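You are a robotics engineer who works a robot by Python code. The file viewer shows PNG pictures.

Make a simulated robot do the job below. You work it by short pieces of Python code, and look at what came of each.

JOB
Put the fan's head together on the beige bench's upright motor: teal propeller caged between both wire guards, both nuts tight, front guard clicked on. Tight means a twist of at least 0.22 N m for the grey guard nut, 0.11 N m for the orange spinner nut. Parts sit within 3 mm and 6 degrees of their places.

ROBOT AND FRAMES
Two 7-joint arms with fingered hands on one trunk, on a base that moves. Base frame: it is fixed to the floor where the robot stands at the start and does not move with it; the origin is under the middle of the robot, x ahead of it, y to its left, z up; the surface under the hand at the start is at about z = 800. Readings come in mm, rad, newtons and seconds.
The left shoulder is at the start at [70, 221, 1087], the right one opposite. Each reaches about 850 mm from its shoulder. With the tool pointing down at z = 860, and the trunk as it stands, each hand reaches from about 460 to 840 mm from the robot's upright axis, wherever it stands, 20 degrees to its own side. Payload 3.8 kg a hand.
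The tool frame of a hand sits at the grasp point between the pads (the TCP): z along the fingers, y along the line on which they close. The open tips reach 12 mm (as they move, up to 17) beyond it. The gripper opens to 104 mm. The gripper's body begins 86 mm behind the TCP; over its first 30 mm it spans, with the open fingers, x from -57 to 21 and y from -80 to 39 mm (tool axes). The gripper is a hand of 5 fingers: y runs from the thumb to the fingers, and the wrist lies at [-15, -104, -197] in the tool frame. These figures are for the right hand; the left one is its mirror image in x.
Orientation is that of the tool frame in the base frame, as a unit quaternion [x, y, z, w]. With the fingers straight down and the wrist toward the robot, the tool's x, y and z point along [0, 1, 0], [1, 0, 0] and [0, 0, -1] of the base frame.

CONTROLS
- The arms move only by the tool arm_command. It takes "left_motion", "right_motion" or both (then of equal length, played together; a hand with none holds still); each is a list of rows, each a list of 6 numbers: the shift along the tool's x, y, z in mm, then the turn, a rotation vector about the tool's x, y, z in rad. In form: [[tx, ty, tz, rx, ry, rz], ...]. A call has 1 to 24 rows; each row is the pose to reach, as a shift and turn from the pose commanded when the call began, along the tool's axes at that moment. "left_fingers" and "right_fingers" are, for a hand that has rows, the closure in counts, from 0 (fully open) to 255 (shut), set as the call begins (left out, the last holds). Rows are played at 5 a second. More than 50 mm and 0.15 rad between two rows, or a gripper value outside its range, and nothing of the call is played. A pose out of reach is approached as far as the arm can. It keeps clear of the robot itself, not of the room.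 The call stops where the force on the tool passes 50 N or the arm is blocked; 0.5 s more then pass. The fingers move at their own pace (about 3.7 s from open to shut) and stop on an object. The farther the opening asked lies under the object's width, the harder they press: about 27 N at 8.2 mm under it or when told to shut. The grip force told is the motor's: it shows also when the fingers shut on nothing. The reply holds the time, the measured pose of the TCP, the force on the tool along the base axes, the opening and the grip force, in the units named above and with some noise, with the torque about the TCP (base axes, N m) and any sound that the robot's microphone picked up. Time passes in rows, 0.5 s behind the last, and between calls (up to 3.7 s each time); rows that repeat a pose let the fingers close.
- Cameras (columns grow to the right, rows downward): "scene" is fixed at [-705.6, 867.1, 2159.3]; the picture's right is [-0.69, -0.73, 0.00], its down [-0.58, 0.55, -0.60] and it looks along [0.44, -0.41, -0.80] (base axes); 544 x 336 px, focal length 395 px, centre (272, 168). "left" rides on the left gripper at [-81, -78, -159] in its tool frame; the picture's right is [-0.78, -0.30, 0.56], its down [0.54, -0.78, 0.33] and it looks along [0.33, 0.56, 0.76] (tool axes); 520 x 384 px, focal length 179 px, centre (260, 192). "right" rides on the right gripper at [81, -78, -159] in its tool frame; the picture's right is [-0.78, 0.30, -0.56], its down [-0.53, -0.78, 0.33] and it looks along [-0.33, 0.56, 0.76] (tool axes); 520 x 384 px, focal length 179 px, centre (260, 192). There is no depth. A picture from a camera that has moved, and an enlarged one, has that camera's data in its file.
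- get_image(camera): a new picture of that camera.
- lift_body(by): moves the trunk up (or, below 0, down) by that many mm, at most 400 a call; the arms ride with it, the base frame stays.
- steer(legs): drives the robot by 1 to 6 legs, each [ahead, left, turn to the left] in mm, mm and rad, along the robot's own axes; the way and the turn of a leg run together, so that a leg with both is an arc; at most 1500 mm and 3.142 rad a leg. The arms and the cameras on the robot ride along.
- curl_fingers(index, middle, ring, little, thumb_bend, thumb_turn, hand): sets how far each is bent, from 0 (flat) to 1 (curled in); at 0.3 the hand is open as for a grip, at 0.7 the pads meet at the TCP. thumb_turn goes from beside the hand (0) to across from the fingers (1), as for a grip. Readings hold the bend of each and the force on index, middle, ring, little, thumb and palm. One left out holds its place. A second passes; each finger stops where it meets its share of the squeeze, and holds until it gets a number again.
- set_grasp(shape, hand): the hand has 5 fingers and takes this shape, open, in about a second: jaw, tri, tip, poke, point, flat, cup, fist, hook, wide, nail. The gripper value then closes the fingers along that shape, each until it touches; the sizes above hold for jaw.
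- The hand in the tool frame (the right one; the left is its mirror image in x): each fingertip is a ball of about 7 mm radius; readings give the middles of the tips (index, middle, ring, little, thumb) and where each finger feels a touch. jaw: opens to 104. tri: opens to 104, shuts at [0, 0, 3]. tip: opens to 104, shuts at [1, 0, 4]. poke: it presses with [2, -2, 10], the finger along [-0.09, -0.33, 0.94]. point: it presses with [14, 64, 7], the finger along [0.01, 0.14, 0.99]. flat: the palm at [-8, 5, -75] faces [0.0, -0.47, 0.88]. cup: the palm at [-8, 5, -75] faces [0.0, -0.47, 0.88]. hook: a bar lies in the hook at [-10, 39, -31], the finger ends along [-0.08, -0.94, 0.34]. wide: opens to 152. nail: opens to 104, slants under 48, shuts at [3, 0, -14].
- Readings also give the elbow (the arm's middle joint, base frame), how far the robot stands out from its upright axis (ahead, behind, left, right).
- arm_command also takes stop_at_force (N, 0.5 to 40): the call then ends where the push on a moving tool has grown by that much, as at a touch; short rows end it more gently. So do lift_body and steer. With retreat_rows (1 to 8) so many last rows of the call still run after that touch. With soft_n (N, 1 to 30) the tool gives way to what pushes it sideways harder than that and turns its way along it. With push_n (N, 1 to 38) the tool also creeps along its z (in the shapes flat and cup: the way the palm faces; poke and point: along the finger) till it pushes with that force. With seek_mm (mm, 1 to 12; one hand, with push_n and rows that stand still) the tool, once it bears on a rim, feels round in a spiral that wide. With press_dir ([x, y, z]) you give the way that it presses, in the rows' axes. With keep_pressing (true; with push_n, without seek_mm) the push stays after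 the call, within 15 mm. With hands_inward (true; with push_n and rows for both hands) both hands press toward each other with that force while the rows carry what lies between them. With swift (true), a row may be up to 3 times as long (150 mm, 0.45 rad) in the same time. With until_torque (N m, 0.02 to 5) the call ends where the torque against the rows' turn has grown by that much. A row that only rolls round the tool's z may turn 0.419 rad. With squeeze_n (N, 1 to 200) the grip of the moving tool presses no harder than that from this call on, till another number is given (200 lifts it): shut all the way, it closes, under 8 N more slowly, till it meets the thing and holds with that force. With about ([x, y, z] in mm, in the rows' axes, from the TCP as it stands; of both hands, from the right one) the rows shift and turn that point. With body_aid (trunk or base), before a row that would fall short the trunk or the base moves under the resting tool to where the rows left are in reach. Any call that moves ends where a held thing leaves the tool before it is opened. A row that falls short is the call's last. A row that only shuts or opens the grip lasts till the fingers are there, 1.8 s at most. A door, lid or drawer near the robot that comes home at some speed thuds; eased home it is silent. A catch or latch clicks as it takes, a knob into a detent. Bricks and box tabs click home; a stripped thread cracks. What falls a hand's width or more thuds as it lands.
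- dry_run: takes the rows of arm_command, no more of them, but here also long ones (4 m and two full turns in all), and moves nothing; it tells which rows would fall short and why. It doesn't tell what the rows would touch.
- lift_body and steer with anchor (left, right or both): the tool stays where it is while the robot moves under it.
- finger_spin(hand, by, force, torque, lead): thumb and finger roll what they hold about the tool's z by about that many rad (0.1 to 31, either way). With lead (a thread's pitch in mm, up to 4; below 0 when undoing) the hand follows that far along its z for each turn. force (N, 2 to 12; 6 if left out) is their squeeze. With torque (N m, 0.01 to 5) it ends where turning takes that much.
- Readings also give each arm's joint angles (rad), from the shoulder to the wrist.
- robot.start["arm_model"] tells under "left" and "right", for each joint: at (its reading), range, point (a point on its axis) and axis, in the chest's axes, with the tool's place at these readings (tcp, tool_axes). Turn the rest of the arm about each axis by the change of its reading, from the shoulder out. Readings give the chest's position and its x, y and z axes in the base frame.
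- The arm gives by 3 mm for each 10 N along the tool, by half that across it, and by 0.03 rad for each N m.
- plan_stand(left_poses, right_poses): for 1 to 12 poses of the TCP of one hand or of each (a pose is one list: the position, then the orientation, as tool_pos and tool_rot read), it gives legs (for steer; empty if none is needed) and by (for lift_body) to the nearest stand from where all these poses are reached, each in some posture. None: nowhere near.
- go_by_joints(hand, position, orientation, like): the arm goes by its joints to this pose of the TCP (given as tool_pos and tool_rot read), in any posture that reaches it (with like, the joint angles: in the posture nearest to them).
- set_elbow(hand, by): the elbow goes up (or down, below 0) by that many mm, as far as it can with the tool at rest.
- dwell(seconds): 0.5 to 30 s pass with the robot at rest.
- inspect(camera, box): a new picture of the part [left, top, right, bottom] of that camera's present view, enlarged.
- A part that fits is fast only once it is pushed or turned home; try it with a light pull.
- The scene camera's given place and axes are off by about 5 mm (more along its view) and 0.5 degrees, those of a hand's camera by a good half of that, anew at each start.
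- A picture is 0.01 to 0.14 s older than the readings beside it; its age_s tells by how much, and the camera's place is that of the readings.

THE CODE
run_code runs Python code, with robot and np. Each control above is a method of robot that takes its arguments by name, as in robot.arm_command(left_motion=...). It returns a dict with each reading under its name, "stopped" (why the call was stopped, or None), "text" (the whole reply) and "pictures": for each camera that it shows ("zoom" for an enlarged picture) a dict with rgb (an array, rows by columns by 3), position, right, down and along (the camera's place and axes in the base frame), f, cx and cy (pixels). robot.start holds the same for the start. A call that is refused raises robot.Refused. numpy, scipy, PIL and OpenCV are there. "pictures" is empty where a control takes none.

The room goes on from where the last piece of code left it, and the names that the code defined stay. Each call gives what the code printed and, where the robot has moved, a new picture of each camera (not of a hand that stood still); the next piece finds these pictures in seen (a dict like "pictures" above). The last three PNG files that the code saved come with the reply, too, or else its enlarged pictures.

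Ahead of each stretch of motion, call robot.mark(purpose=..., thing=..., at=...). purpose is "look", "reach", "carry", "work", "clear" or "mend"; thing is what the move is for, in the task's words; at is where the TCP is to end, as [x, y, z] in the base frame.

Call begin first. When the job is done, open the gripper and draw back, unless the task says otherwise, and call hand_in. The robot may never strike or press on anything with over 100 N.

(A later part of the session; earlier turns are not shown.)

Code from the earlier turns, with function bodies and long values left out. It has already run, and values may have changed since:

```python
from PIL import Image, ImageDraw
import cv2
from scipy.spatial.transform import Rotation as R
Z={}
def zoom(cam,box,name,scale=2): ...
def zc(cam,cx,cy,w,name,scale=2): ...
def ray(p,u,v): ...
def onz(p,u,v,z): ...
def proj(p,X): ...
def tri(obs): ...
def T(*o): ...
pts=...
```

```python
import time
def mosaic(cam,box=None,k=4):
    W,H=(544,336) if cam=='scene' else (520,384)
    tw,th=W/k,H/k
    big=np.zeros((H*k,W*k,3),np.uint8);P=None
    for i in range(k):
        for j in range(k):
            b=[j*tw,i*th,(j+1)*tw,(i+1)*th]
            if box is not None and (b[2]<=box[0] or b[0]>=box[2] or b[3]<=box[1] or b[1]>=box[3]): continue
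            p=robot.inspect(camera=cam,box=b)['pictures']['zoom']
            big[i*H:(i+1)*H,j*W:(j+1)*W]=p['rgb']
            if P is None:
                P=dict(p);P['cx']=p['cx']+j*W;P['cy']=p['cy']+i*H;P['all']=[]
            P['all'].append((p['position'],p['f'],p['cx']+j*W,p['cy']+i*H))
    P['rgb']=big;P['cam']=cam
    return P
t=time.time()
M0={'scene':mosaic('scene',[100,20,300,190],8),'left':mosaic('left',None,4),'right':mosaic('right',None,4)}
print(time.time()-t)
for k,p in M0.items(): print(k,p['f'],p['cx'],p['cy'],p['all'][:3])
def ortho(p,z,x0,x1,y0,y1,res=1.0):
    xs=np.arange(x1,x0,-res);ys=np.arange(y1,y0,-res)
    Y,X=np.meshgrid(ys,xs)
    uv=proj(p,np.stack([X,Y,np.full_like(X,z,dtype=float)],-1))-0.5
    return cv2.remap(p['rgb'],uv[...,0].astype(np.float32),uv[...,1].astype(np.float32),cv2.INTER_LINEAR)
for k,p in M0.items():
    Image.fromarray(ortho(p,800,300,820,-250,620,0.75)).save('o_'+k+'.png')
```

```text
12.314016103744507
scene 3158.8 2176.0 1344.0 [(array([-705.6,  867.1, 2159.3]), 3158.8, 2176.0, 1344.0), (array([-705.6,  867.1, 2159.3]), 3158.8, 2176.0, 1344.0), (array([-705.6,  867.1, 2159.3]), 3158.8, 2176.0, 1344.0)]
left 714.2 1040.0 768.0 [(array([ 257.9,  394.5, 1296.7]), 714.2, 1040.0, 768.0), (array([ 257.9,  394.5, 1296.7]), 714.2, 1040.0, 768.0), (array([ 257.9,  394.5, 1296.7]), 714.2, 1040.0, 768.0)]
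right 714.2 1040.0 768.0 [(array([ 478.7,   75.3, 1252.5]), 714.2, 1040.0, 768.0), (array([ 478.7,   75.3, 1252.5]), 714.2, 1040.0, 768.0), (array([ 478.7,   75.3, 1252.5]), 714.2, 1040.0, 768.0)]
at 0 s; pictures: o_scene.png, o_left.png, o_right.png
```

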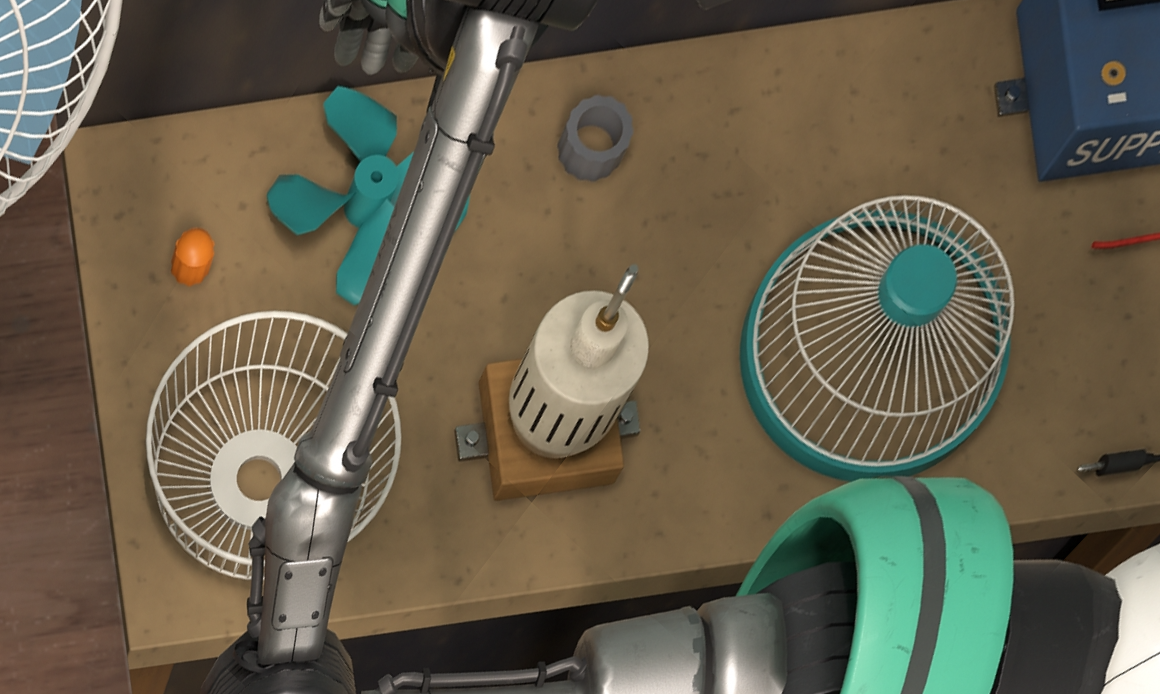

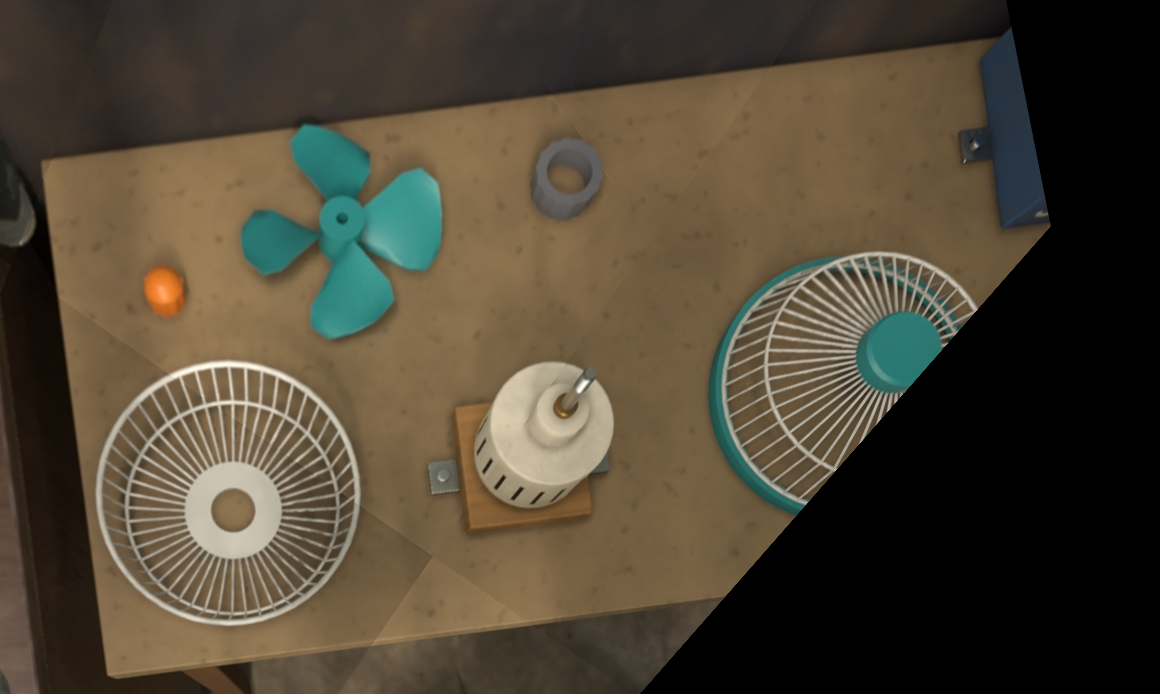

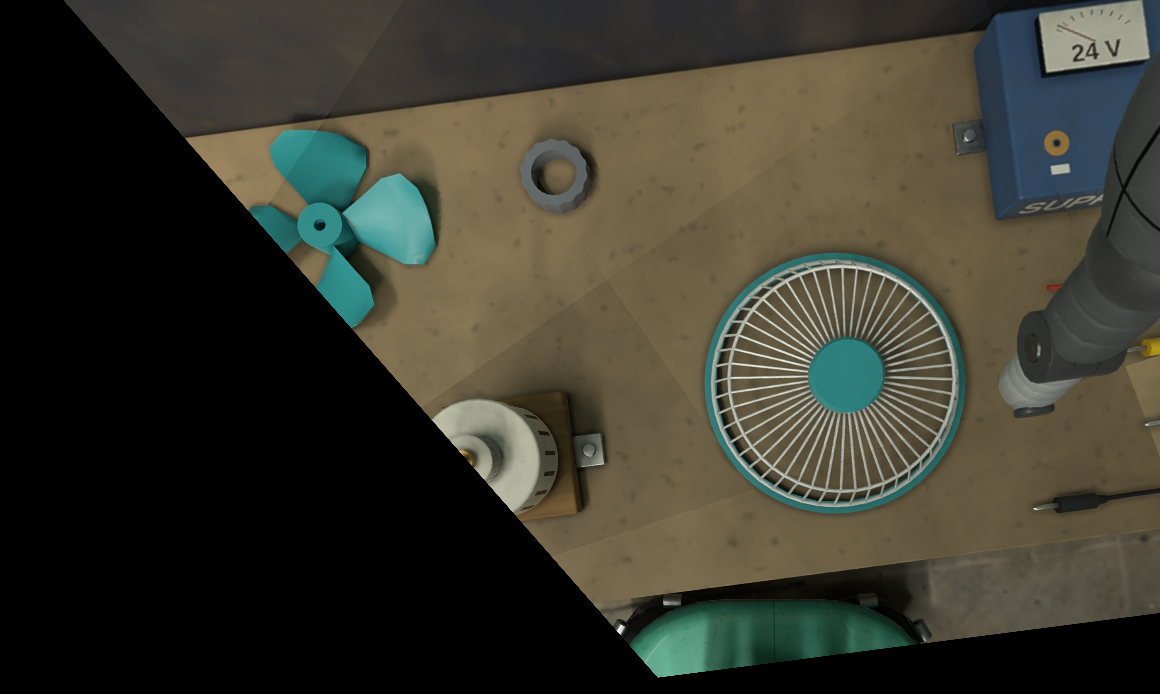

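```python
from scipy.optimize import least_squares
CAL={'scene':np.zeros(6),'left':np.zeros(6),'right':np.zeros(6)}
ZT=800.
def camR(p):
    M=np.stack([p['right'],p['down'],p['along']],1).astype(float)
    U,S,Vt=np.linalg.svd(M);return U@Vt
def corr(p,c=None,dv=None):
    if c is None: c=CAL[p['cam']]
    M=camR(p);q=dict(p)
    q['position']=np.array(p['position'])+M@c[:3]
    M2=M@R.from_rotvec(c[3:]).as_matrix()
    if dv is None: dv=p.get('dv')
    if dv is not None:
        q['position']=q['position']+dv[:3];M2=R.from_rotvec(dv[3:]).as_matrix()@M2
    q['right'],q['down'],q['along']=M2.T
    return q
for k in Z: Z[k]['cam']={'s':'scene','l':'left','r':'right'}[k[0]]
BOX=(300,820,-250,620);RES=0.5
def hp(p):
    o=ortho(corr(p),ZT,*BOX,RES)
    hsv=cv2.cvtColor(cv2.GaussianBlur(o,(0,0),1),cv2.COLOR_RGB2HSV)
    m=((hsv[...,0]>=12)&(hsv[...,0]<=26)&(hsv[...,1]>60)&(hsv[...,1]<135)&(hsv[...,2]>55)).astype(np.uint8)
    m=cv2.erode(m,np.ones((13,13),np.uint8))
    g=np.log(o.astype(np.float32).mean(2)+5)
    h=cv2.GaussianBlur(g,(0,0),2)-cv2.GaussianBlur(g,(0,0),6)
    return h,m
def match(pa,pb,search=20,hw=30,step=40,thr=0.75):
    ha,ma=hp(pa);hb,mb=hp(pb);out=[]
    qa,qb=corr(pa),corr(pb)
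    for i in range(hw+search,ha.shape[0]-hw-search,step):
        for j in range(hw+search,ha.shape[1]-hw-search,step):
            if ma[i-hw:i+hw,j-hw:j+hw].mean()<0.999: continue
            r=cv2.matchTemplate(hb[i-hw-search:i+hw+search,j-hw-search:j+hw+search],ha[i-hw:i+hw,j-hw:j+hw],cv2.TM_CCOEFF_NORMED)
            _,mx,_,(x,y)=cv2.minMaxLoc(r)
            if mx<thr or x in(0,2*search) or y in (0,2*search): continue
            ii,jj=i+y-search,j+x-search
            if mb[ii-hw:ii+hw,jj-hw:jj+hw].mean()<0.999: continue
            dx=0.5*(r[y,x-1]-r[y,x+1])/(r[y,x-1]-2*r[y,x]+r[y,x+1]);dy=0.5*(r[y-1,x]-r[y+1,x])/(r[y-1,x]-2*r[y,x]+r[y+1,x])
            A=[BOX[1]-i*RES,BOX[3]-j*RES,ZT];B=[BOX[1]-(ii+dy)*RES,BOX[3]-(jj+dx)*RES,ZT]
            out.append(np.r_[proj(qa,A),proj(qb,B),np.array(B[:2])-A[:2]])
    return np.array(out).reshape(-1,6)
def onzv(p,uv,z):
    d=np.array(p['along'])+np.outer((uv[:,0]-p['cx'])/p['f'],p['right'])+np.outer((uv[:,1]-p['cy'])/p['f'],p['down'])
    o=np.array(p['position']);return o+d*((z-o[2])/d[:,2])[:,None]
V={'s0':M0['scene'],'l0':M0['left'],'r0':M0['right']}
MT={}
MT['l0','r0']=match(V['l0'],V['r0'],30)
MT['l0','s0']=match(V['l0'],V['s0'],90)
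MT['r0','s0']=match(V['r0'],V['s0'],90)
for k,m in MT.items():
    med=np.median(m[:,4:],0);ok=np.linalg.norm(m[:,4:]-med,axis=1)<10;MT[k]=m[ok];print(k,len(m),ok.sum(),med)
PT=[pts[k] for k in ['shaft','boltL','boltR','prop','cap','nut']]
def BA(verbose=True,sv=(0.4,0.001)):
    global ZT
    names=list(V)
    def unpack(x): 
        return {'scene':x[0:6],'left':x[6:12],'right':x[12:18]},x[18],{n:x[19+6*i:25+6*i] for i,n in enumerate(names)}
    def f(x,parts=False):
        c,z,dv=unpack(x);Q={n:corr(V[n],c[V[n]['cam']],dv[n]) for n in names};r=[];pp={}
        for (a,b),m in MT.items():
            if len(m)==0: continue
            e=(onzv(Q[a],m[:,:2],z)-onzv(Q[b],m[:,2:4],z))[:,:2];pp[a,b]=(len(m),round(float(np.median(np.linalg.norm(e,axis=1))),2))
            e=e/0.3;n=np.linalg.norm(e,axis=1,keepdims=True)+1e-9
            r.append((e/n*np.sqrt(np.log1p(n**2))).ravel())
        r.append(c['scene']/np.r_[5,5,10,[0.009]*3])
        for h in('left','right'): r.append(c[h]/np.r_[2.5,2.5,4,[0.005]*3])
        r.append([(z-800)/5])
        for n in names: r.append(dv[n]/np.r_[[sv[0]]*3,[sv[1]]*3]*(100 if V[n]['cam']=='scene' else 1))
        return pp if parts else np.concatenate(r)
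    x0=np.r_[CAL['scene'],CAL['left'],CAL['right'],ZT,np.concatenate([V[n].get('dv',np.zeros(6)) for n in names])]
    sc=np.r_[np.tile([1,1,1,.002,.002,.002],3),1,np.tile([1,1,1,.002,.002,.002],len(names))]
    s=least_squares(f,x0,x_scale=sc,max_nfev=80)
    c,ZT,dv=unpack(s.x);CAL.update(c)
    for n in names: V[n]['dv']=dv[n]
    sd=np.sqrt(np.diag(np.linalg.inv(s.jac.T@s.jac)))
    if verbose:
        for i,k in enumerate(c): print(k,c[k][:3],np.degrees(c[k][3:]),'sd',sd[6*i:6*i+3],np.degrees(sd[6*i+3:6*i+6]))
        print('ZT',ZT,sd[18]);print(f(s.x,True))
        for n in names: print(n,dv[n][:3],np.degrees(dv[n][3:]))
BA()
def T(*o):
    X,e=tri([(corr(Z[n]),u/2,v/2) for n,u,v in o]);return X,np.round(e,1)
for k,o in pts.items(): print(k,*T(*o))
```

```text
('l0', 'r0') 112 112 [5.87 2.69]
('l0', 's0') 162 161 [ 29.41 -23.06]
('r0', 's0') 106 105 [ 25.33 -26.03]
scene [1.43 1.67 5.98] [-0.7  -0.28  0.26] sd [3.44 2.47 6.81] [0.02 0.09 0.12]
left [-1.66 -2.03  3.31] [-0.18 -0.01 -0.1 ] sd [1.85 1.78 2.26] [0.1  0.08 0.12]
right [-0.53  2.23 -2.61] [ 0.01 -0.15  0.11] sd [1.99 1.9  2.48] [0.1  0.09 0.12]
ZT 800.8466953421209 3.002507962741507
{('l0', 'r0'): (112, 0.14), ('l0', 's0'): (161, 0.19), ('r0', 's0'): (105, 0.2)}
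s0 [-0. -0. -0.] [ 0.  0. -0.]
l0 [0.07 0.02 0.02] [0.   0.   0.01]
r0 [-0.06 -0.01 -0.01] [ 0.01  0.   -0.  ]
shaft [471.54 235.08 925.76] [0.1 0.1]
boltL [465.24 290.81 805.66] [0. 0.]
boltR [479.14 178.65 807.47] [0.2 0.2]
tabR1 [469.04 167.84 804.42] [0.2 0.1 0.2]
tabR2 [491.58 170.64 803.94] [0.5 0.5]
tabL1 [474.16 302.42 803.68] [0.2 0.2]
tabL2 [452.42 298.63 802.51] [0.1 0.1]
nut [680.45 202.68 815.38] [0.1 0.1 0.1]
prop [640.03 367.78 823.09] [0.1 0.1 0. ]
cap [526.78  -2.15 859.6 ] [0.1 0.1]
rearhole [438.96 446.55 803.49] [0.1 0.1]
spin [598.6  496.8  813.14] [0.5 0.5]
bosstop [470.95 235.14 887.84] [0.1 0.1]
motortop [468.12 235.82 873.52] [0.9 0.9]
speck1 [634.65 234.15 801.23] [0.2 0.1 0.1]
speck2 [706.85 246.14 802.42] [0. 0.]
speck3 [659.56 229.41 800.77] [0.1 0.1 0. ]
speck4 [676.26 140.78 752.93] [ 4.8 13.2 17.2]
at 0 s; pictures: none, as the robot has not moved
```

```python
def circ(c,r,n=180,nrm=None):
    a=np.linspace(0,2*np.pi,n,endpoint=False)
    P=np.stack([np.cos(a),np.sin(a),0*a],1)*r
    if nrm is not None: P=P@R.from_rotvec([-nrm[1],nrm[0],0]).as_matrix().T
    return P+np.array(c,float)
def fitc(obs,c0,r0,fix={}):
    def full(x):
        y=np.array(x,float)
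        for k,v in fix.items(): y[k]=v
        return y
    def f(x):
        x=full(x);r=[]
        for n,uv in obs:
            P=onzv(corr(Z[n]),np.array(uv,float)/2,x[2]);r.append(np.linalg.norm(P[:,:2]-x[:2],axis=1)-x[3])
        return np.concatenate(r)
    s=least_squares(f,np.r_[c0,r0]);return full(s.x),round(float(np.abs(s.fun).max()),2)
def overlay(name,cs,out=None,scale=2,ptsl=[]):
    p=corr(Z[name]);im=Image.fromarray(p['rgb']);im=im.resize((im.width*scale,im.height*scale),Image.BICUBIC);d=ImageDraw.Draw(im)
    for c in cs:
        for u,v in proj(p,circ(c[:3],c[3],int(min(240,max(24,c[3]*4))),c[4:6] if len(c)>4 else None))*scale: d.ellipse([u-1,v-1,u+1,v+1],fill='red')
    for X in ptsl:
        u,v=proj(p,X)*scale;d.ellipse([u-3,v-3,u+3,v+3],fill='yellow')
    im.save((out or 'ov_'+name)+'.png')
F={}
F['rim']=fitc([('l_rear',[(530,62),(869,385),(520,728),(165,410),(273,172),(775,160),(775,620),(270,640)]),('s_rear',[(610,90),(308,370),(590,570),(951,280),(395,192),(880,145),(400,520),(720,547)])],[439,446,835],90)
F['mid']=fitc([('l_rear',[(545,141),(826,405),(520,693),(242,420),(330,222),(750,228),(760,595),(330,620)]),('s_rear',[(640,182),(378,420),(470,252),(600,598),(410,520),(915,300)])],[439,446,810],76)
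F['plate']=fitc([('l_rear',[(520,282),(653,405),(518,537),(385,410),(425,320),(612,318),(612,498),(425,500)]),('s_rear',[(665,297),(531,405),(640,492),(575,332),(565,468)])],[439,446,803],36)
F['hole']=fitc([('l_rear',[(515,348),(575,405),(513,465),(453,408)]),('s_rear',[(665,349),(599,400),(650,438),(620,363),(615,428)])],[439,446,803],16)
F['mtop']=fitc([('l_motor',[(570,101),(797,250),(470,487),(238,325),(330,180),(720,395),(300,440),(720,140)]),('s_motor',[(560,183),(384,310),(530,405),(698,280),(440,215)]),('r_motor',[(150,33),(525,270),(250,590),(400,85),(440,450),(50,643)])],[471,235,870],40)
F['boss']=fitc([('l_motor',[(390,258),(480,318),(623,220),(570,162),(430,190),(580,285)]),('s_motor',[(465,250),(525,288),(596,238),(560,201)]),('r_motor',[(30,170),(198,270),(130,375),(20,422),(150,200)])],[471,235,888],16)
F['nut_in']=fitc([('l_nut',[(550,283),(617,325),(470,449),(402,395),(450,318),(570,408)]),('s_nut',[(535,252),(601,295),(520,353),(455,310)]),('r_nut',[(495,278),(642,395),(530,472),(381,360),(420,295),(590,308),(430,440),(605,455)])],[680,202,815],16)
F['nut_out']=fitc([('r_nut',[(445,236),(515,235),(610,265),(700,375),(590,514),(510,516),(425,495),(322,320),(365,268)])],F['nut_in'][0][:3],25,{2:F['nut_in'][0][2]})
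F['hub']=fitc([('l_prop',[(540,242),(588,282),(505,358),(457,318),(485,263),(565,333)]),('s_prop',[(640,116),(697,155),(630,203),(574,165)]),('r_prop',[(270,247),(446,345),(335,405),(158,305),(200,258),(380,272),(220,380),(410,392)])],[640,367,823],16)
F['phole']=fitc([('r_prop',[(298,306),(344,331),(312,347),(267,321)])],F['hub'][0][:3],4,{2:F['hub'][0][2]})
F['captop']=fitc([('s_front',[(520,157),(600,210),(510,270),(427,218)]),('r_front',[(615,254),(692,335),(595,440),(514,360),(550,280),(660,408)]),('l_front',[(970,166),(762,285),(850,327),(980,298),(830,208)])],[527,-2,859],24)
F['capbase']=fitc([('s_front',[(515,307),(450,288),(590,275)]),('l_front',[(830,373),(738,325),(930,355),(775,364)])],[527,-2,850],24,{0:F['captop'][0][0],1:F['captop'][0][1]})
F['fmid']=fitc([('s_front',[(545,87),(805,260),(495,474),(235,295),(320,155),(710,128),(320,428),(735,398)]),('r_front',[(590,73),(850,320),(495,667),(257,410),(345,185),(790,160),(755,552),(320,585)])],[527,-2,845],76)
F['frimw']=fitc([('s_front',[(495,579),(203,375),(855,340),(300,525),(740,515)]),('r_front',[(560,52),(196,430),(480,709),(300,175),(270,620)])],[527,-2,812],90)
F['fout']=fitc([('s_front',[(495,594),(182,375),(877,340),(290,535)]),('r_front',[(570,33),(167,440),(470,735),(869,320),(280,165),(260,650)])],[527,-2,812],95)
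F['spinb']=fitc([('l_spin',[(530,513),(580,500),(636,448),(651,385)]),('s_prop',[(305,604),(372,555),(350,590),(275,598)])],[598,496,801],14,{2:ZT})
F['spint']=fitc([('l_spin',[(525,264),(580,280),(607,338),(480,473),(425,455),(400,398)]),('s_prop',[(242,542),(343,491),(300,568),(360,520)])],[598,496,820],14)
for k,v in F.items(): print(k,*v)
overlay('s_motor',[F['mtop'][0],F['boss'][0],[471,235,925.8,4],[471,235,893,7],[471,235,914,4]])
overlay('s_rear',[F[k][0] for k in['rim','mid','plate','hole','spinb','spint']])
overlay('s_front',[F[k][0] for k in['captop','capbase','fmid','frimw','fout']])
```

```text
rim [438.   446.76 837.02  89.31] 1.26
mid [438.24 447.22 809.53  77.53] 1.16
plate [438.65 446.57 804.03  35.92] 0.64
hole [439.03 446.74 803.68  16.52] 0.26
mtop [471.83 234.74 869.64  39.33] 1.3
boss [471.68 234.95 887.29  15.88] 0.61
nut_in [681.13 202.52 814.75  16.54] 0.41
nut_out [681.27 202.43 814.75  24.4 ] 0.22
hub [640.25 367.88 822.76  15.91] 0.38
phole [640.13 367.83 822.76   4.19] 0.06
captop [527.83  -2.68 858.79  22.92] 0.67
capbase [527.83  -2.68 847.38  24.03] 0.58
fmid [528.48  -2.77 836.15  77.59] 0.97
frimw [528.27  -2.82 809.99  89.63] 0.38
fout [528.34  -3.1  810.36  95.49] 0.89
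spinb [598.22 497.01 800.85  14.13] 0.2
spint [598.35 496.96 814.47  14.48] 0.29
at 0 s; pictures: ov_s_motor.png, ov_s_rear.png, ov_s_front.png
```

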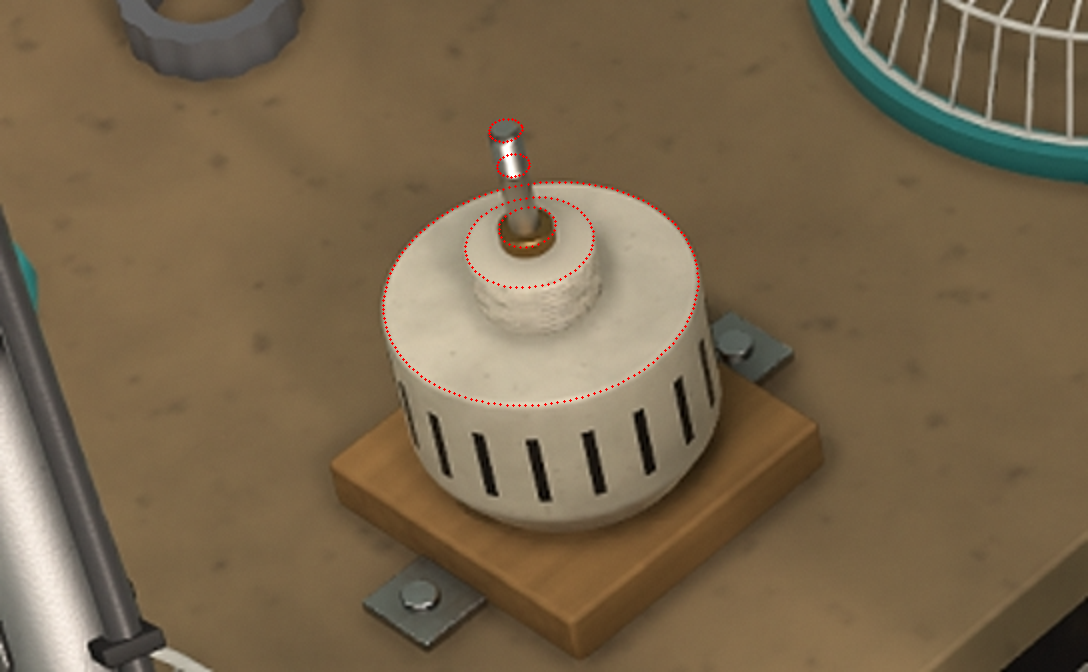

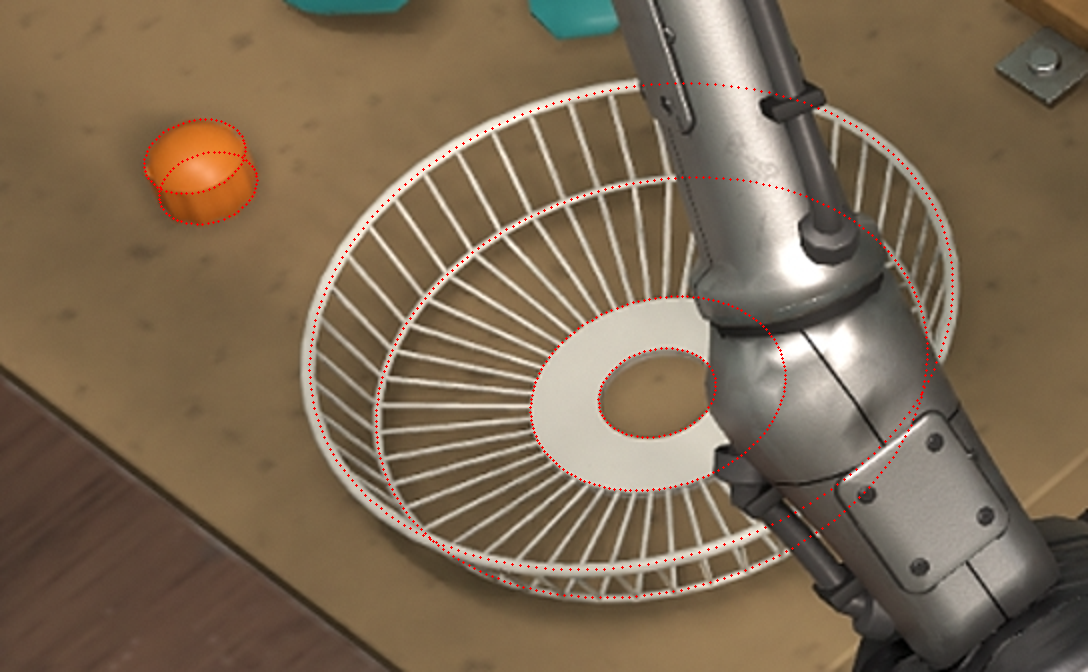

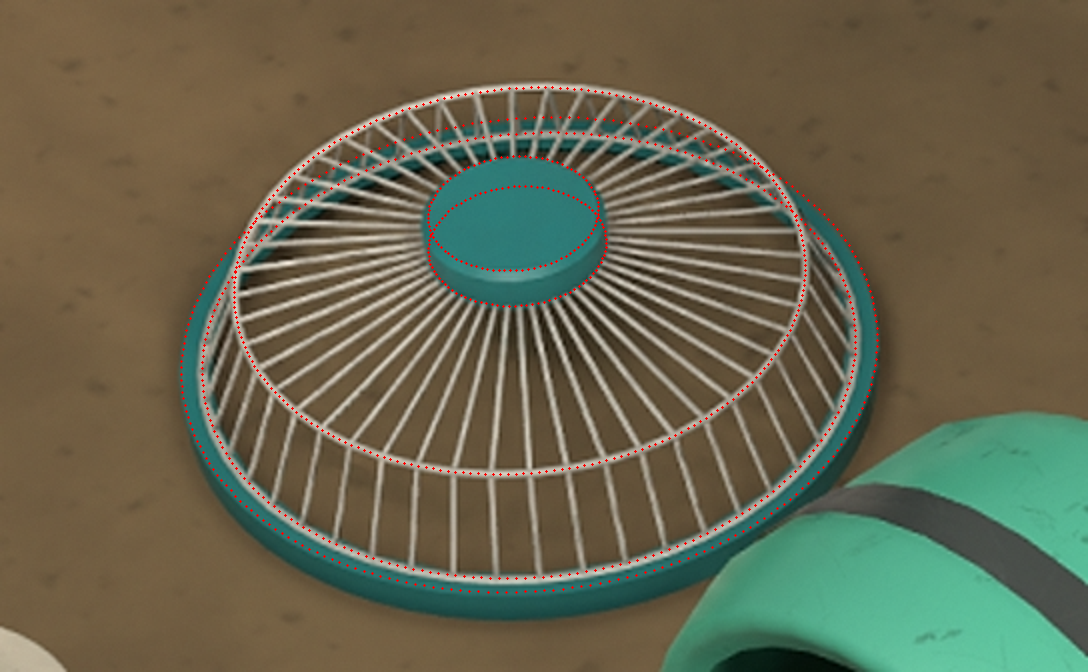

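```python
AM=robot.start['arm_model'];S=robot.start
def fk(h,q,st=None,dz=0):
    st=st or S;m=AM[h];Rm=np.eye(3);t=np.zeros(3);P=[]
    for i in range(7):
        a=np.array(m['axis'][i]);a=a/np.linalg.norm(a);p=np.array(m['point'][i])
        P.append(Rm@p+t)
        Ri=R.from_rotvec(a*(q[i]-m['at'][i])).as_matrix()
        t=t+Rm@(p-Ri@p);Rm=Rm@Ri
    C=np.array(st['chest axes']).T;c=np.array(st['chest position'])+[0,0,dz]
    return C@(Rm@np.array(m['tcp'])+t)+c,C@Rm@np.array(m['tool_axes']).T,np.array(P)@C.T+c
R0=np.array([[0,1,0],[1,0,0],[0,0,-1.]]).T
def ori(yaw=0,tilt=0,roll=0):
    # yaw about base z (deg); tilt>0: fingers point away from the wrist (towards tool +y)
    return R.from_euler('z',yaw,degrees=True).as_matrix()@R0@R.from_euler('x',-tilt,degrees=True).as_matrix()@R.from_euler('y',roll,degrees=True).as_matrix()
def ik(h,p,Rm,q0,dz=0,wl=0.3):
    rg=np.array(AM[h]['range'])
    def f(q):
        a,b,_=fk(h,q,dz=dz);mg=np.minimum(q-rg[:,0],rg[:,1]-q)
        return np.r_[(a-p),200*R.from_matrix(b@Rm.T).as_rotvec(),0.05*(q-q0),wl*np.maximum(0,0.5-mg)*3]
    s=least_squares(f,np.clip(q0,rg[:,0]+1e-3,rg[:,1]-1e-3),bounds=(rg[:,0],rg[:,1]),max_nfev=60)
    q=s.x;return q,np.linalg.norm(s.fun[:6]),np.minimum(q-rg[:,0],rg[:,1]-q).min()
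ql=np.array(S['left_joint angles']);print(fk('left',ql)[0],S['left_tool_pos'])
MOT=np.array([471.6,235.0]);RG=np.array([438.6,446.7])
for name,sg,tilt in(('far',1,-25),('near',-1,25)):
  for yaw in(-90,-60,-30,0,30):
    d=np.array([np.cos(np.radians(yaw)),np.sin(np.radians(yaw))]);o=[]
    q=ql
    for c,z in((RG,826),(MOT,965),(MOT,895)):
        q,e,m=ik('left',np.r_[c+sg*85*d,z],ori(yaw,tilt),q);o.append((round(e,1),round(m,2)))
    print(name,yaw,o,q)
for z in(880,960):
  for yaw in(-120,-90,-60,-30,0,30,60):
    print(z,yaw,[ (lambda r:(round(r[1],1),round(r[2],2)))(ik('left',np.r_[MOT,z],ori(yaw),ql,dz)) for dz in(0,100,200)])
zoom('scene',[0,80,190,197],'s_side')
```

```text
[ 337.34  474.08 1138.15] [336.2, 475.5, 1138.5]
far -90 [(np.float64(0.0), np.float64(0.4)), (np.float64(0.0), np.float64(0.44)), (np.float64(0.0), np.float64(0.57))] [ 1.86  0.85 -1.57  1.85  1.75 -1.43 -0.58]
far -60 [(np.float64(0.0), np.float64(0.41)), (np.float64(0.0), np.float64(0.48)), (np.float64(0.0), np.float64(0.61))] [ 1.87  0.82 -1.6   1.71  1.67 -1.39 -0.16]
far -30 [(np.float64(0.0), np.float64(0.48)), (np.float64(0.0), np.float64(0.42)), (np.float64(0.0), np.float64(0.55))] [ 1.78  0.84 -1.48  1.61  1.52 -1.46  0.25]
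far 0 [(np.float64(0.0), np.float64(0.47)), (np.float64(0.0), np.float64(0.33)), (np.float64(0.0), np.float64(0.5))] [ 1.76  0.91 -1.45  1.59  1.43 -1.51  0.68]
far 30 [(np.float64(0.0), np.float64(0.45)), (np.float64(0.0), np.float64(0.2)), (np.float64(0.0), np.float64(0.47))] [ 1.87  1.03 -1.59  1.66  1.43 -1.53  1.16]
near -90 [(np.float64(9.5), np.float64(0.0)), (np.float64(0.0), np.float64(0.33)), (np.float64(0.0), np.float64(0.44))] [ 0.95  1.27 -0.69  1.46  2.42 -1.52 -1.5 ]
near -60 [(np.float64(0.0), np.float64(0.41)), (np.float64(0.0), np.float64(0.48)), (np.float64(0.0), np.float64(0.49))] [-0.17  0.97  0.58  2.02  1.97 -1.24 -0.96]
near -30 [(np.float64(0.0), np.float64(0.5)), (np.float64(6.4), np.float64(0.0)), (np.float64(2.2), np.float64(0.0))] [-0.38  0.59  0.73  2.51  1.36 -1.07 -0.38]
near 0 [(np.float64(0.0), np.float64(0.15)), (np.float64(78.8), np.float64(0.0)), (np.float64(82.3), np.float64(0.0))] [-0.37  1.1   0.53  2.51  0.88 -0.99  0.62]
near 30 [(np.float64(36.9), np.float64(0.0)), (np.float64(37.3), np.float64(0.0)), (np.float64(33.7), np.float64(0.0))] [ 2.58  0.33 -2.42  2.51  1.11 -1.64  2.63]
880 -120 [(np.float64(0.0), np.float64(0.31)), (np.float64(0.0), np.float64(0.38)), (np.float64(0.0), np.float64(0.3))]
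880 -90 [(np.float64(0.0), np.float64(0.48)), (np.float64(0.0), np.float64(0.49)), (np.float64(0.0), np.float64(0.5))]
880 -60 [(np.float64(0.0), np.float64(0.48)), (np.float64(0.0), np.float64(0.55)), (np.float64(0.0), np.float64(0.71))]
880 -30 [(np.float64(0.0), np.float64(0.28)), (np.float64(0.0), np.float64(0.35)), (np.float64(0.0), np.float64(0.52))]
880 0 [(np.float64(0.0), np.float64(0.17)), (np.float64(0.0), np.float64(0.24)), (np.float64(0.0), np.float64(0.42))]
880 30 [(np.float64(0.0), np.float64(0.19)), (np.float64(0.0), np.float64(0.26)), (np.float64(0.0), np.float64(0.44))]
880 60 [(np.float64(0.0), np.float64(0.25)), (np.float64(0.0), np.float64(0.12)), (np.float64(0.0), np.float64(0.29))]
960 -120 [(np.float64(0.0), np.float64(0.24)), (np.float64(0.0), np.float64(0.36)), (np.float64(0.0), np.float64(0.4))]
960 -90 [(np.float64(0.0), np.float64(0.45)), (np.float64(0.0), np.float64(0.54)), (np.float64(0.0), np.float64(0.49))]
960 -60 [(np.float64(0.0), np.float64(0.51)), (np.float64(0.0), np.float64(0.49)), (np.float64(0.0), np.float64(0.57))]
960 -30 [(np.float64(0.0), np.float64(0.31)), (np.float64(0.0), np.float64(0.29)), (np.float64(0.0), np.float64(0.38))]
960 0 [(np.float64(0.0), np.float64(0.2)), (np.float64(0.0), np.float64(0.18)), (np.float64(0.0), np.float64(0.27))]
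960 30 [(np.float64(0.0), np.float64(0.22)), (np.float64(0.0), np.float64(0.2)), (np.float64(0.0), np.float64(0.29))]
960 60 [(np.float64(0.0), np.float64(0.26)), (np.float64(0.0), np.float64(0.23)), (np.float64(0.0), np.float64(0.05))]
at 0 s; pictures: s_side.png
```

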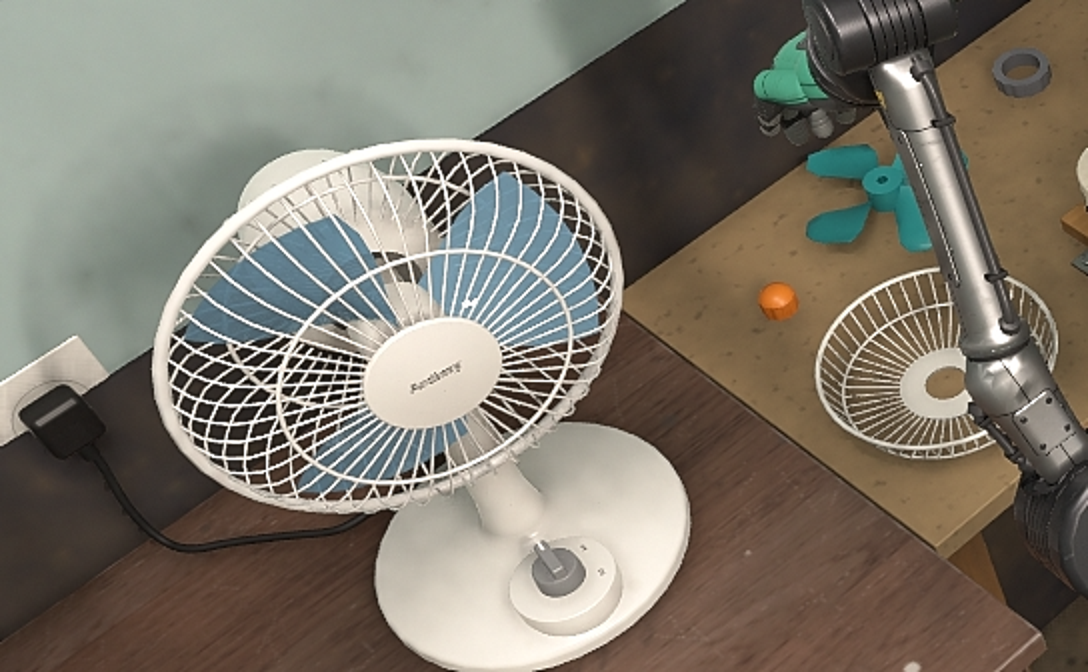

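```python
Z['s_side']['cam']='scene'
_zoom=zoom
def zoom(cam,box,name,scale=2):
    p=_zoom(cam,box,name,scale);p['cam']=cam;return p
zoom('left',[20,110,390,384],'l_side')
def cur(h,st=None):
    st=st or S
    return np.array(st[h+'_tool_pos'],float),R.from_quat(st[h+'_tool_rot']).as_matrix()
CMD={h:cur(h) for h in('left','right')}
def torows(h,poses):
    p0,r0=CMD[h]
    return [[float(x) for x in np.r_[r0.T@(p-p0),R.from_matrix(r0.T@r).as_rotvec()]] for p,r in poses]
from scipy.spatial.transform import Slerp
def path(h,wps,step=30,astep=0.11,n=None,smooth=2,ease=True):
    W=[CMD[h]]+[(np.array(p,float),r) for p,r in wps]
    L=[0]
    for (p,r),(p2,r2) in zip(W[:-1],W[1:]):
        L.append(L[-1]+max(np.linalg.norm(p2-p)/step,R.from_matrix(r.T@r2).magnitude()/astep,1e-3))
    L=np.array(L);n=n or max(2,int(np.ceil(L[-1]*(1.2 if ease else 1))))
    s=np.arange(1,n+1)/n
    if ease: s=s-0.3*np.sin(2*np.pi*s)/(2*np.pi)
    s=np.clip(s*L[-1],0,L[-1])
    P=np.stack([np.interp(s,L,[w[0][k] for w in W]) for k in range(3)],1)
    P=np.vstack([W[0][0],P])
    if len(wps)>1:
        for _ in range(smooth): P[1:-1]=0.25*P[:-2]+0.5*P[1:-1]+0.25*P[2:]
    Rs=Slerp(L,R.from_matrix([w[1] for w in W]))(s).as_matrix()
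    return list(zip(P[1:],Rs))
def dvec(yaw): return np.array([np.cos(np.radians(yaw)),np.sin(np.radians(yaw))])
for sg,tilt,yaw in((1,-25,0),(1,-25,-30),(1,-25,-60),(-1,25,-50)):
    r=ori(yaw,tilt);o=sg*85*dvec(yaw)
    ps=[(np.r_[RG+o,900],r),(np.r_[RG+o,826],r),(np.r_[RG+o,965],r),(np.r_[MOT+o,965],r),(np.r_[MOT+o,895],r)]
    d=robot.dry_run(left_motion=torows('left',ps));print(sg,yaw,d['text'])
print(d.keys())
```

```text
1 0 every row is in reach
left fingertips at the last pose, as now bent (base frame): [[608.0, 228.0, 868.0], [608.0, 245.0, 866.0], [611.0, 262.0, 870.0], [616.0, 277.0, 888.0], [502.0, 234.0, 918.0]]
1 -30 every row is in reach
left fingertips at the last pose, as now bent (base frame): [[587.0, 160.0, 868.0], [596.0, 175.0, 867.0], [606.0, 188.0, 870.0], [618.0, 199.0, 888.0], [498.0, 219.0, 918.0]]
1 -60 every row is in reach
left fingertips at the last pose, as now bent (base frame): [[534.0, 113.0, 868.0], [549.0, 121.0, 867.0], [565.0, 127.0, 870.0], [581.0, 130.0, 888.0], [487.0, 207.0, 918.0]]
-1 -50 every row is in reach
left fingertips at the last pose, as now bent (base frame): [[447.0, 254.0, 917.0], [461.0, 264.0, 917.0], [473.0, 275.0, 921.0], [478.0, 293.0, 936.0], [383.0, 339.0, 868.0]]
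dict_keys(['stopped', 'text', 'every row is in reach', 'left fingertips at the last pose, as now bent (base frame)', 'pictures'])
at 0 s; pictures: scene, l_side.png
```

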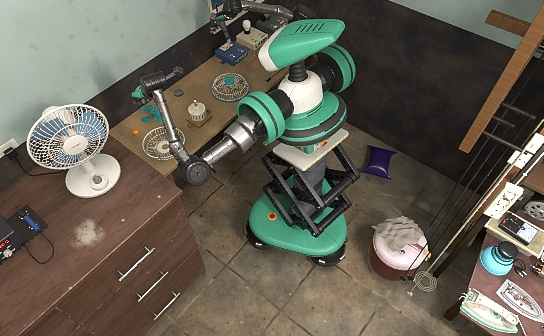

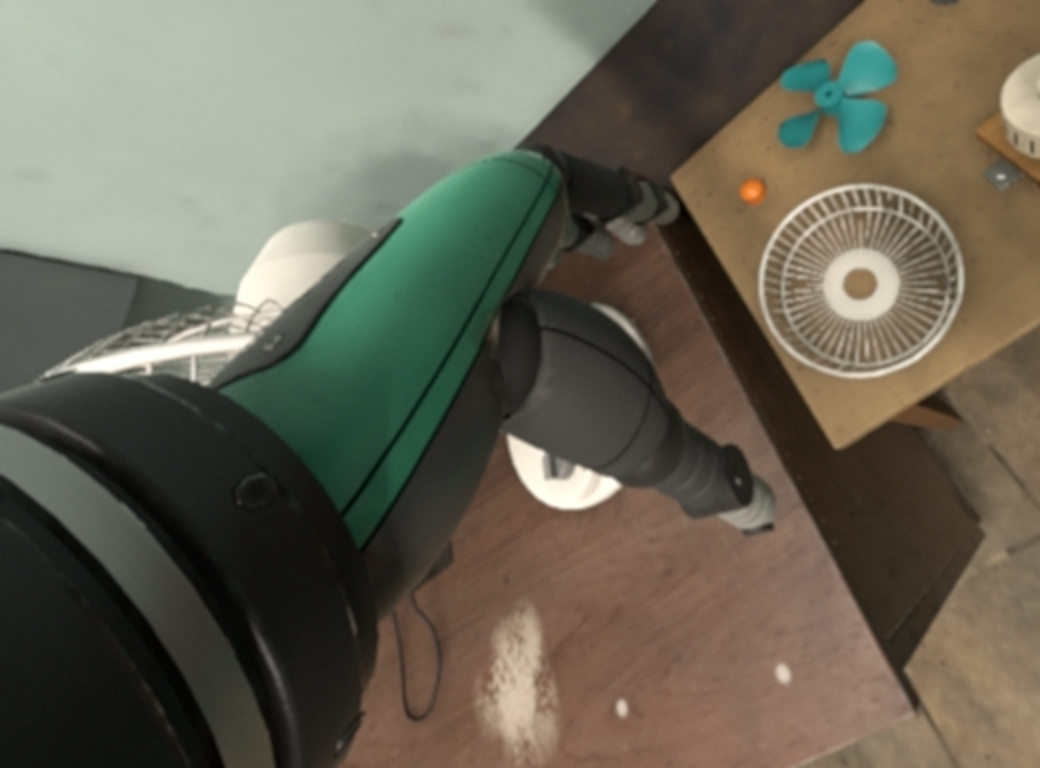

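```python
print('corner',T(('s_side',1042,637),('l_side',913,712)))
print('spot',T(('s_side',912,667),('l_side',783,673)))
print('knob',T(('s_side',553,560),('l_side',552,462)))
zc_=T(('s_side',1042,637),('l_side',913,712))[0][2]
ps=corr(Z['s_side'])
print('back',onz(ps,625/2,312/2,zc_),'base',onz(ps,690/2,520/2,zc_+10),onz(ps,533/2,548/2,zc_+10))
print('motor hood',T(('s_side',310,150),('l_side',330,220)))
for z in (1050,1100,1150,1200,1250): print(z,onz(ps,433/2,375/2,z),onz(ps,620/2,250/2,z))
for u,v in((42,160),(550,95),(980,40)): print('wall',820-v*.75,620-u*.75)
```

```text
corner (array([154.23, 547.54, 865.94]), array([0.9, 0.9]))
spot (array([190.3 , 625.69, 871.91]), array([0., 0.]))
knob (array([387.92, 761.6 , 926.53]), array([0.3, 0.3]))
back [613.54 603.11 865.94] base [397.98 670.71 875.94] [452.3  762.51 875.94]
motor hood (array([ 572.33,  736.9 , 1150.99]), array([4.6, 4.6]))
1050 [ 462.13  756.24 1050.  ] [ 476.42  615.03 1050.  ]
1100 [ 409.25  761.14 1100.  ] [ 422.9   626.33 1100.  ]
1150 [ 356.37  766.05 1150.  ] [ 369.37  637.64 1150.  ]
1200 [ 303.49  770.95 1200.  ] [ 315.85  648.94 1200.  ]
1250 [ 250.61  775.86 1250.  ] [ 262.32  660.24 1250.  ]
wall 700.0 588.5
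wall 748.75 207.5
wall 790.0 -115.0
at 0 s; pictures: none, as the robot has not moved
```

```python
FG=np.array([528.2,-2.8])
for yaw in(30,45,60,75):
    r=ori(yaw)
    ps=[(np.r_[FG,940],r),(np.r_[FG,856],r),(np.r_[FG,1005],r),(np.r_[MOT,1005],r),(np.r_[MOT,950],r)]
    d=robot.dry_run(right_motion=torows('right',ps));print(yaw,d['text'].split('\n')[0])
    q=np.array(S['right_joint angles']);o=[]
    for p,rr in ps:
        q,e,m=ik('right',p,rr,q);o.append((round(float(e),1),round(float(m),2)))
    print(o,q)
    cam=dict(position=ps[0][0]+r@[81,-78,-159],right=r@[-0.78,0.30,-0.56],down=r@[-0.53,-0.78,0.33],along=r@[-0.33,0.56,0.76],f=179,cx=260,cy=192)
    print(proj(cam,[np.r_[MOT,870],np.r_[MOT,960],[681,202,815],[640,368,823],[500,390,830]]).ravel())
```

```text
30 every row is in reach
[(0.0, 0.6), (0.0, 0.6), (0.0, 0.53), (0.0, 0.27), (0.0, 0.28)] [ 1.98 -0.12 -1.57  1.43 -1.95  1.25 -2.02]
[ 83.5   87.01  61.37  -3.63 222.38 117.12 162.92  45.24  56.67  15.25]
45 every row is in reach
[(0.0, 0.34), (0.0, 0.45), (0.0, 0.29), (0.0, 0.33), (0.0, 0.34)] [ 1.97 -0.06 -1.58  1.44 -1.84  1.11 -2.32]
[140.24  81.63 144.87   9.8  249.11 131.33 212.75  65.62 137.92  31.39]
60 right hand would fall short: row 1, 2, 3 (row 1: joint 7 at its end (1 is at the shoulder); short by 6.0 mm and 0.035 rad; another posture of the arm reaches the last pose; with body_aid the robot looks for a place from which the rows are in reach)
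[(7.3, 0.0), (3.9, 0.0), (9.3, 0.0), (0.0, 0.27), (0.0, 0.33)] [ 2.01 -0.03 -1.63  1.4  -1.61  0.95 -2.67]
[185.96  86.59 203.94  29.69 271.03 148.6  250.72  88.24 195.55  52.13]
75 right hand would fall short: row 1, 2, 3, 4, 5 (row 1: joint 7 at its end (1 is at the shoulder); short by 38.0 mm and 0.332 rad; another posture of the arm reaches the last pose; with body_aid the robot looks for a place from which the rows are in reach)
[(51.3, 0.0), (43.5, 0.0), (55.2, 0.0), (12.0, 0.0), (8.9, 0.0)] [ 1.89 -0.02 -1.52  1.37 -1.57  0.99 -3.  ]
[222.83  97.89 247.94  52.36 288.83 168.47 280.56 112.53 238.49  75.14]
at 0 s; pictures: scene
```

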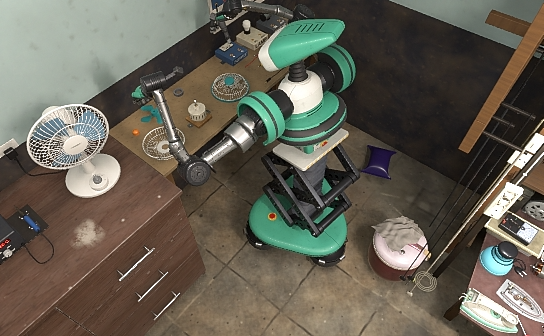

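```python
def cnt(gap): return int(np.clip(round(255*(1-gap/104)),0,255))
def show(r,h,full=False):
    p,m=cur(h,r)
    print(h,'t',r['t'],'stopped',r['stopped'],'pos',p,'err',p-CMD[h][0],np.degrees(R.from_matrix(m@CMD[h][1].T).as_rotvec()))
    print('  F',r[h+'_ft_force'],'T',r[h+'_wrist_torque'],'gap',r[h+'_finger_gap'],'grip',r[h+'_gripper_force'],'ff',r[h+'_finger forces'])
    print('  tips',r[h+'_fingertips'],'q',r[h+'_joint angles'],'elbow',r[h+'_elbow'],'chest',r['chest position'])
    for k in r:
        if k not in robot.start: print('  *',k,':',r[k])
def cmd(left=None,right=None,**kw):
    global S
    a={}
    if left is not None: a['left_motion']=torows('left',left)
    if right is not None: a['right_motion']=torows('right',right)
    S=robot.arm_command(**a,**kw)
    for h,ps in(('left',left),('right',right)):
        if ps is not None:
            CMD[h]=(np.array(ps[-1][0],float),ps[-1][1]);show(S,h)
            if S['stopped'] or 'push_n' in kw or 'soft_n' in kw: CMD[h]=cur(h)
    return S
YG=-40;RGo=ori(YG,-25);PG=np.r_[RG+86.8*dvec(YG),829.7]
pre=PG-RGo[:,2]*55
robot.mark(purpose='reach',thing='rear wire guard',at=[float(x) for x in PG])
S=robot.set_grasp(shape='tri',hand='left');show(S,'left')
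pl=path('left',[(pre+[0,0,60],ori(YG,-22)),(pre,RGo)]);pr=path('right',[(np.r_[FG,940],ori(45))],n=len(pl))
cmd(left=pl,right=pr,left_fingers=cnt(32),right_fingers=cnt(72))
print(S['text'])
```

```text
left t 0.9 stopped None pos [ 336.1  475.5 1138.5] err [-0.1  0.   0. ] [0. 0. 0.]
  F [-0.3, -0.4, -0.3] T [0.03, -0.02, -0.01] gap 102.3 grip 0.1 ff [0.0, 0.1, 0.0, 0.0, 0.0, 0.0]
  tips [[-8.2, 57.5, 3.1], [9.4, 58.9, 3.7], [25.3, -8.3, -50.6], [36.1, -9.8, -55.4], [0.2, -58.8, 1.8]] q [0.119, 1.339, 1.161, 1.941, 1.552, -2.011, 0.171] elbow [77.4, 512.2, 1045.2] chest [32.2, -0.5, 1094.8]
left t 4.5 stopped None pos [523.2 374.7 878.5] err [ 0.3  -1.27 -1.05] [-0.04  0.31 -0.02]
  F [-0.4, 0.2, -0.6] T [-0.04, 0.0, 0.0] gap 32.2 grip 0.1 ff [0.0, 0.0, 0.1, 0.0, 0.0, 0.1]
  tips [[-8.2, 21.3, 4.2], [8.4, 23.6, 4.5], [25.6, -7.0, -54.9], [36.9, -8.9, -61.1], [-0.5, -24.2, 2.7]] q [-0.661, 2.105, 0.667, 1.543, 2.014, -1.127, -0.426] elbow [212.3, 465.4, 1175.3] chest [32.2, -0.5, 1094.9]
  * left joints allow a turn about the tool's z of : [1.222, -2.443]
  * right joints allow a turn about the tool's z of : [3.142, -0.175]
right t 4.5 stopped None pos [529.   -1.6 940.8] err [0.8 1.2 0.8] [-0.06  0.15 -0.18]
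  F [0.3, 0.5, 0.0] T [0.01, -0.01, 0.04] gap 71.0 grip 0.0 ff [0.1, 0.0, 0.0, 0.0, 0.0, 0.0]
  tips [[6.2, 43.3, 3.6], [-10.7, 43.0, 4.8], [-26.9, 44.0, -0.7], [-41.7, 45.2, -14.3], [0.3, -43.6, 2.9]] q [1.588, 0.623, -1.203, 1.855, -1.909, 1.26, -2.731] elbow [322.8, -368.0, 1051.2] chest [32.2, -0.5, 1094.9]
  * left joints allow a turn about the tool's z of : [1.222, -2.443]
  * right joints allow a turn about the tool's z of : [3.142, -0.175]
t: 4.5
left_tool_pos: [523.2, 374.7, 878.5]
left_tool_rot: [0.885, 0.412, -0.094, -0.197]
left_ft_force: [-0.4, 0.2, -0.6]
left_wrist_torque: [-0.04, 0.0, 0.0]
left_finger_gap: 32.2
left_gripper_force: 0.1
left_shape: tri
left_bend: [0.58, 0.58, 0.95, 0.96, 0.57, 1.0]
left_finger forces: [0.0, 0.0, 0.1, 0.0, 0.0, 0.1]
left_fingertips: [[-8.2, 21.3, 4.2], [8.4, 23.6, 4.5], [25.6, -7.0, -54.9], [36.9, -8.9, -61.1], [-0.5, -24.2, 2.7]]
left_joint angles: [-0.661, 2.105, 0.667, 1.543, 2.014, -1.127, -0.426]
left_elbow: [212.3, 465.4, 1175.3]
right_tool_pos: [529.0, -1.6, 940.8]
right_tool_rot: [0.384, 0.923, -0.001, -0.001]
right_ft_force: [0.3, 0.5, 0.0]
right_wrist_torque: [0.01, -0.01, 0.04]
right_finger_gap: 71.0
right_gripper_force: 0.0
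right_shape: jaw
right_bend: [0.43, 0.42, 0.42, 0.43, 0.43, 0.99]
right_finger forces: [0.1, 0.0, 0.0, 0.0, 0.0, 0.0]
right_fingertips: [[6.2, 43.3, 3.6], [-10.7, 43.0, 4.8], [-26.9, 44.0, -0.7], [-41.7, 45.2, -14.3], [0.3, -43.6, 2.9]]
right_joint angles: [1.588, 0.623, -1.203, 1.855, -1.909, 1.26, -2.731]
right_elbow: [322.8, -368.0, 1051.2]
left joints allow a turn about the tool's z of: [1.222, -2.443]
right joints allow a turn about the tool's z of: [3.142, -0.175]
trunk travel left (down, up): [-172.0, 285.0]
robot x, y, heading: [1.0, 1.5, -0.0]
stands out: [606.0, 332.0, 536.0, 441.0]
chest position: [32.2, -0.5, 1094.9]
chest axes: [[0.9775, 0.0, -0.2108], [0.0, 1.0, -0.0001], [0.2108, 0.0001, 0.9775]]
at 5 s; pictures: scene, right, left
```

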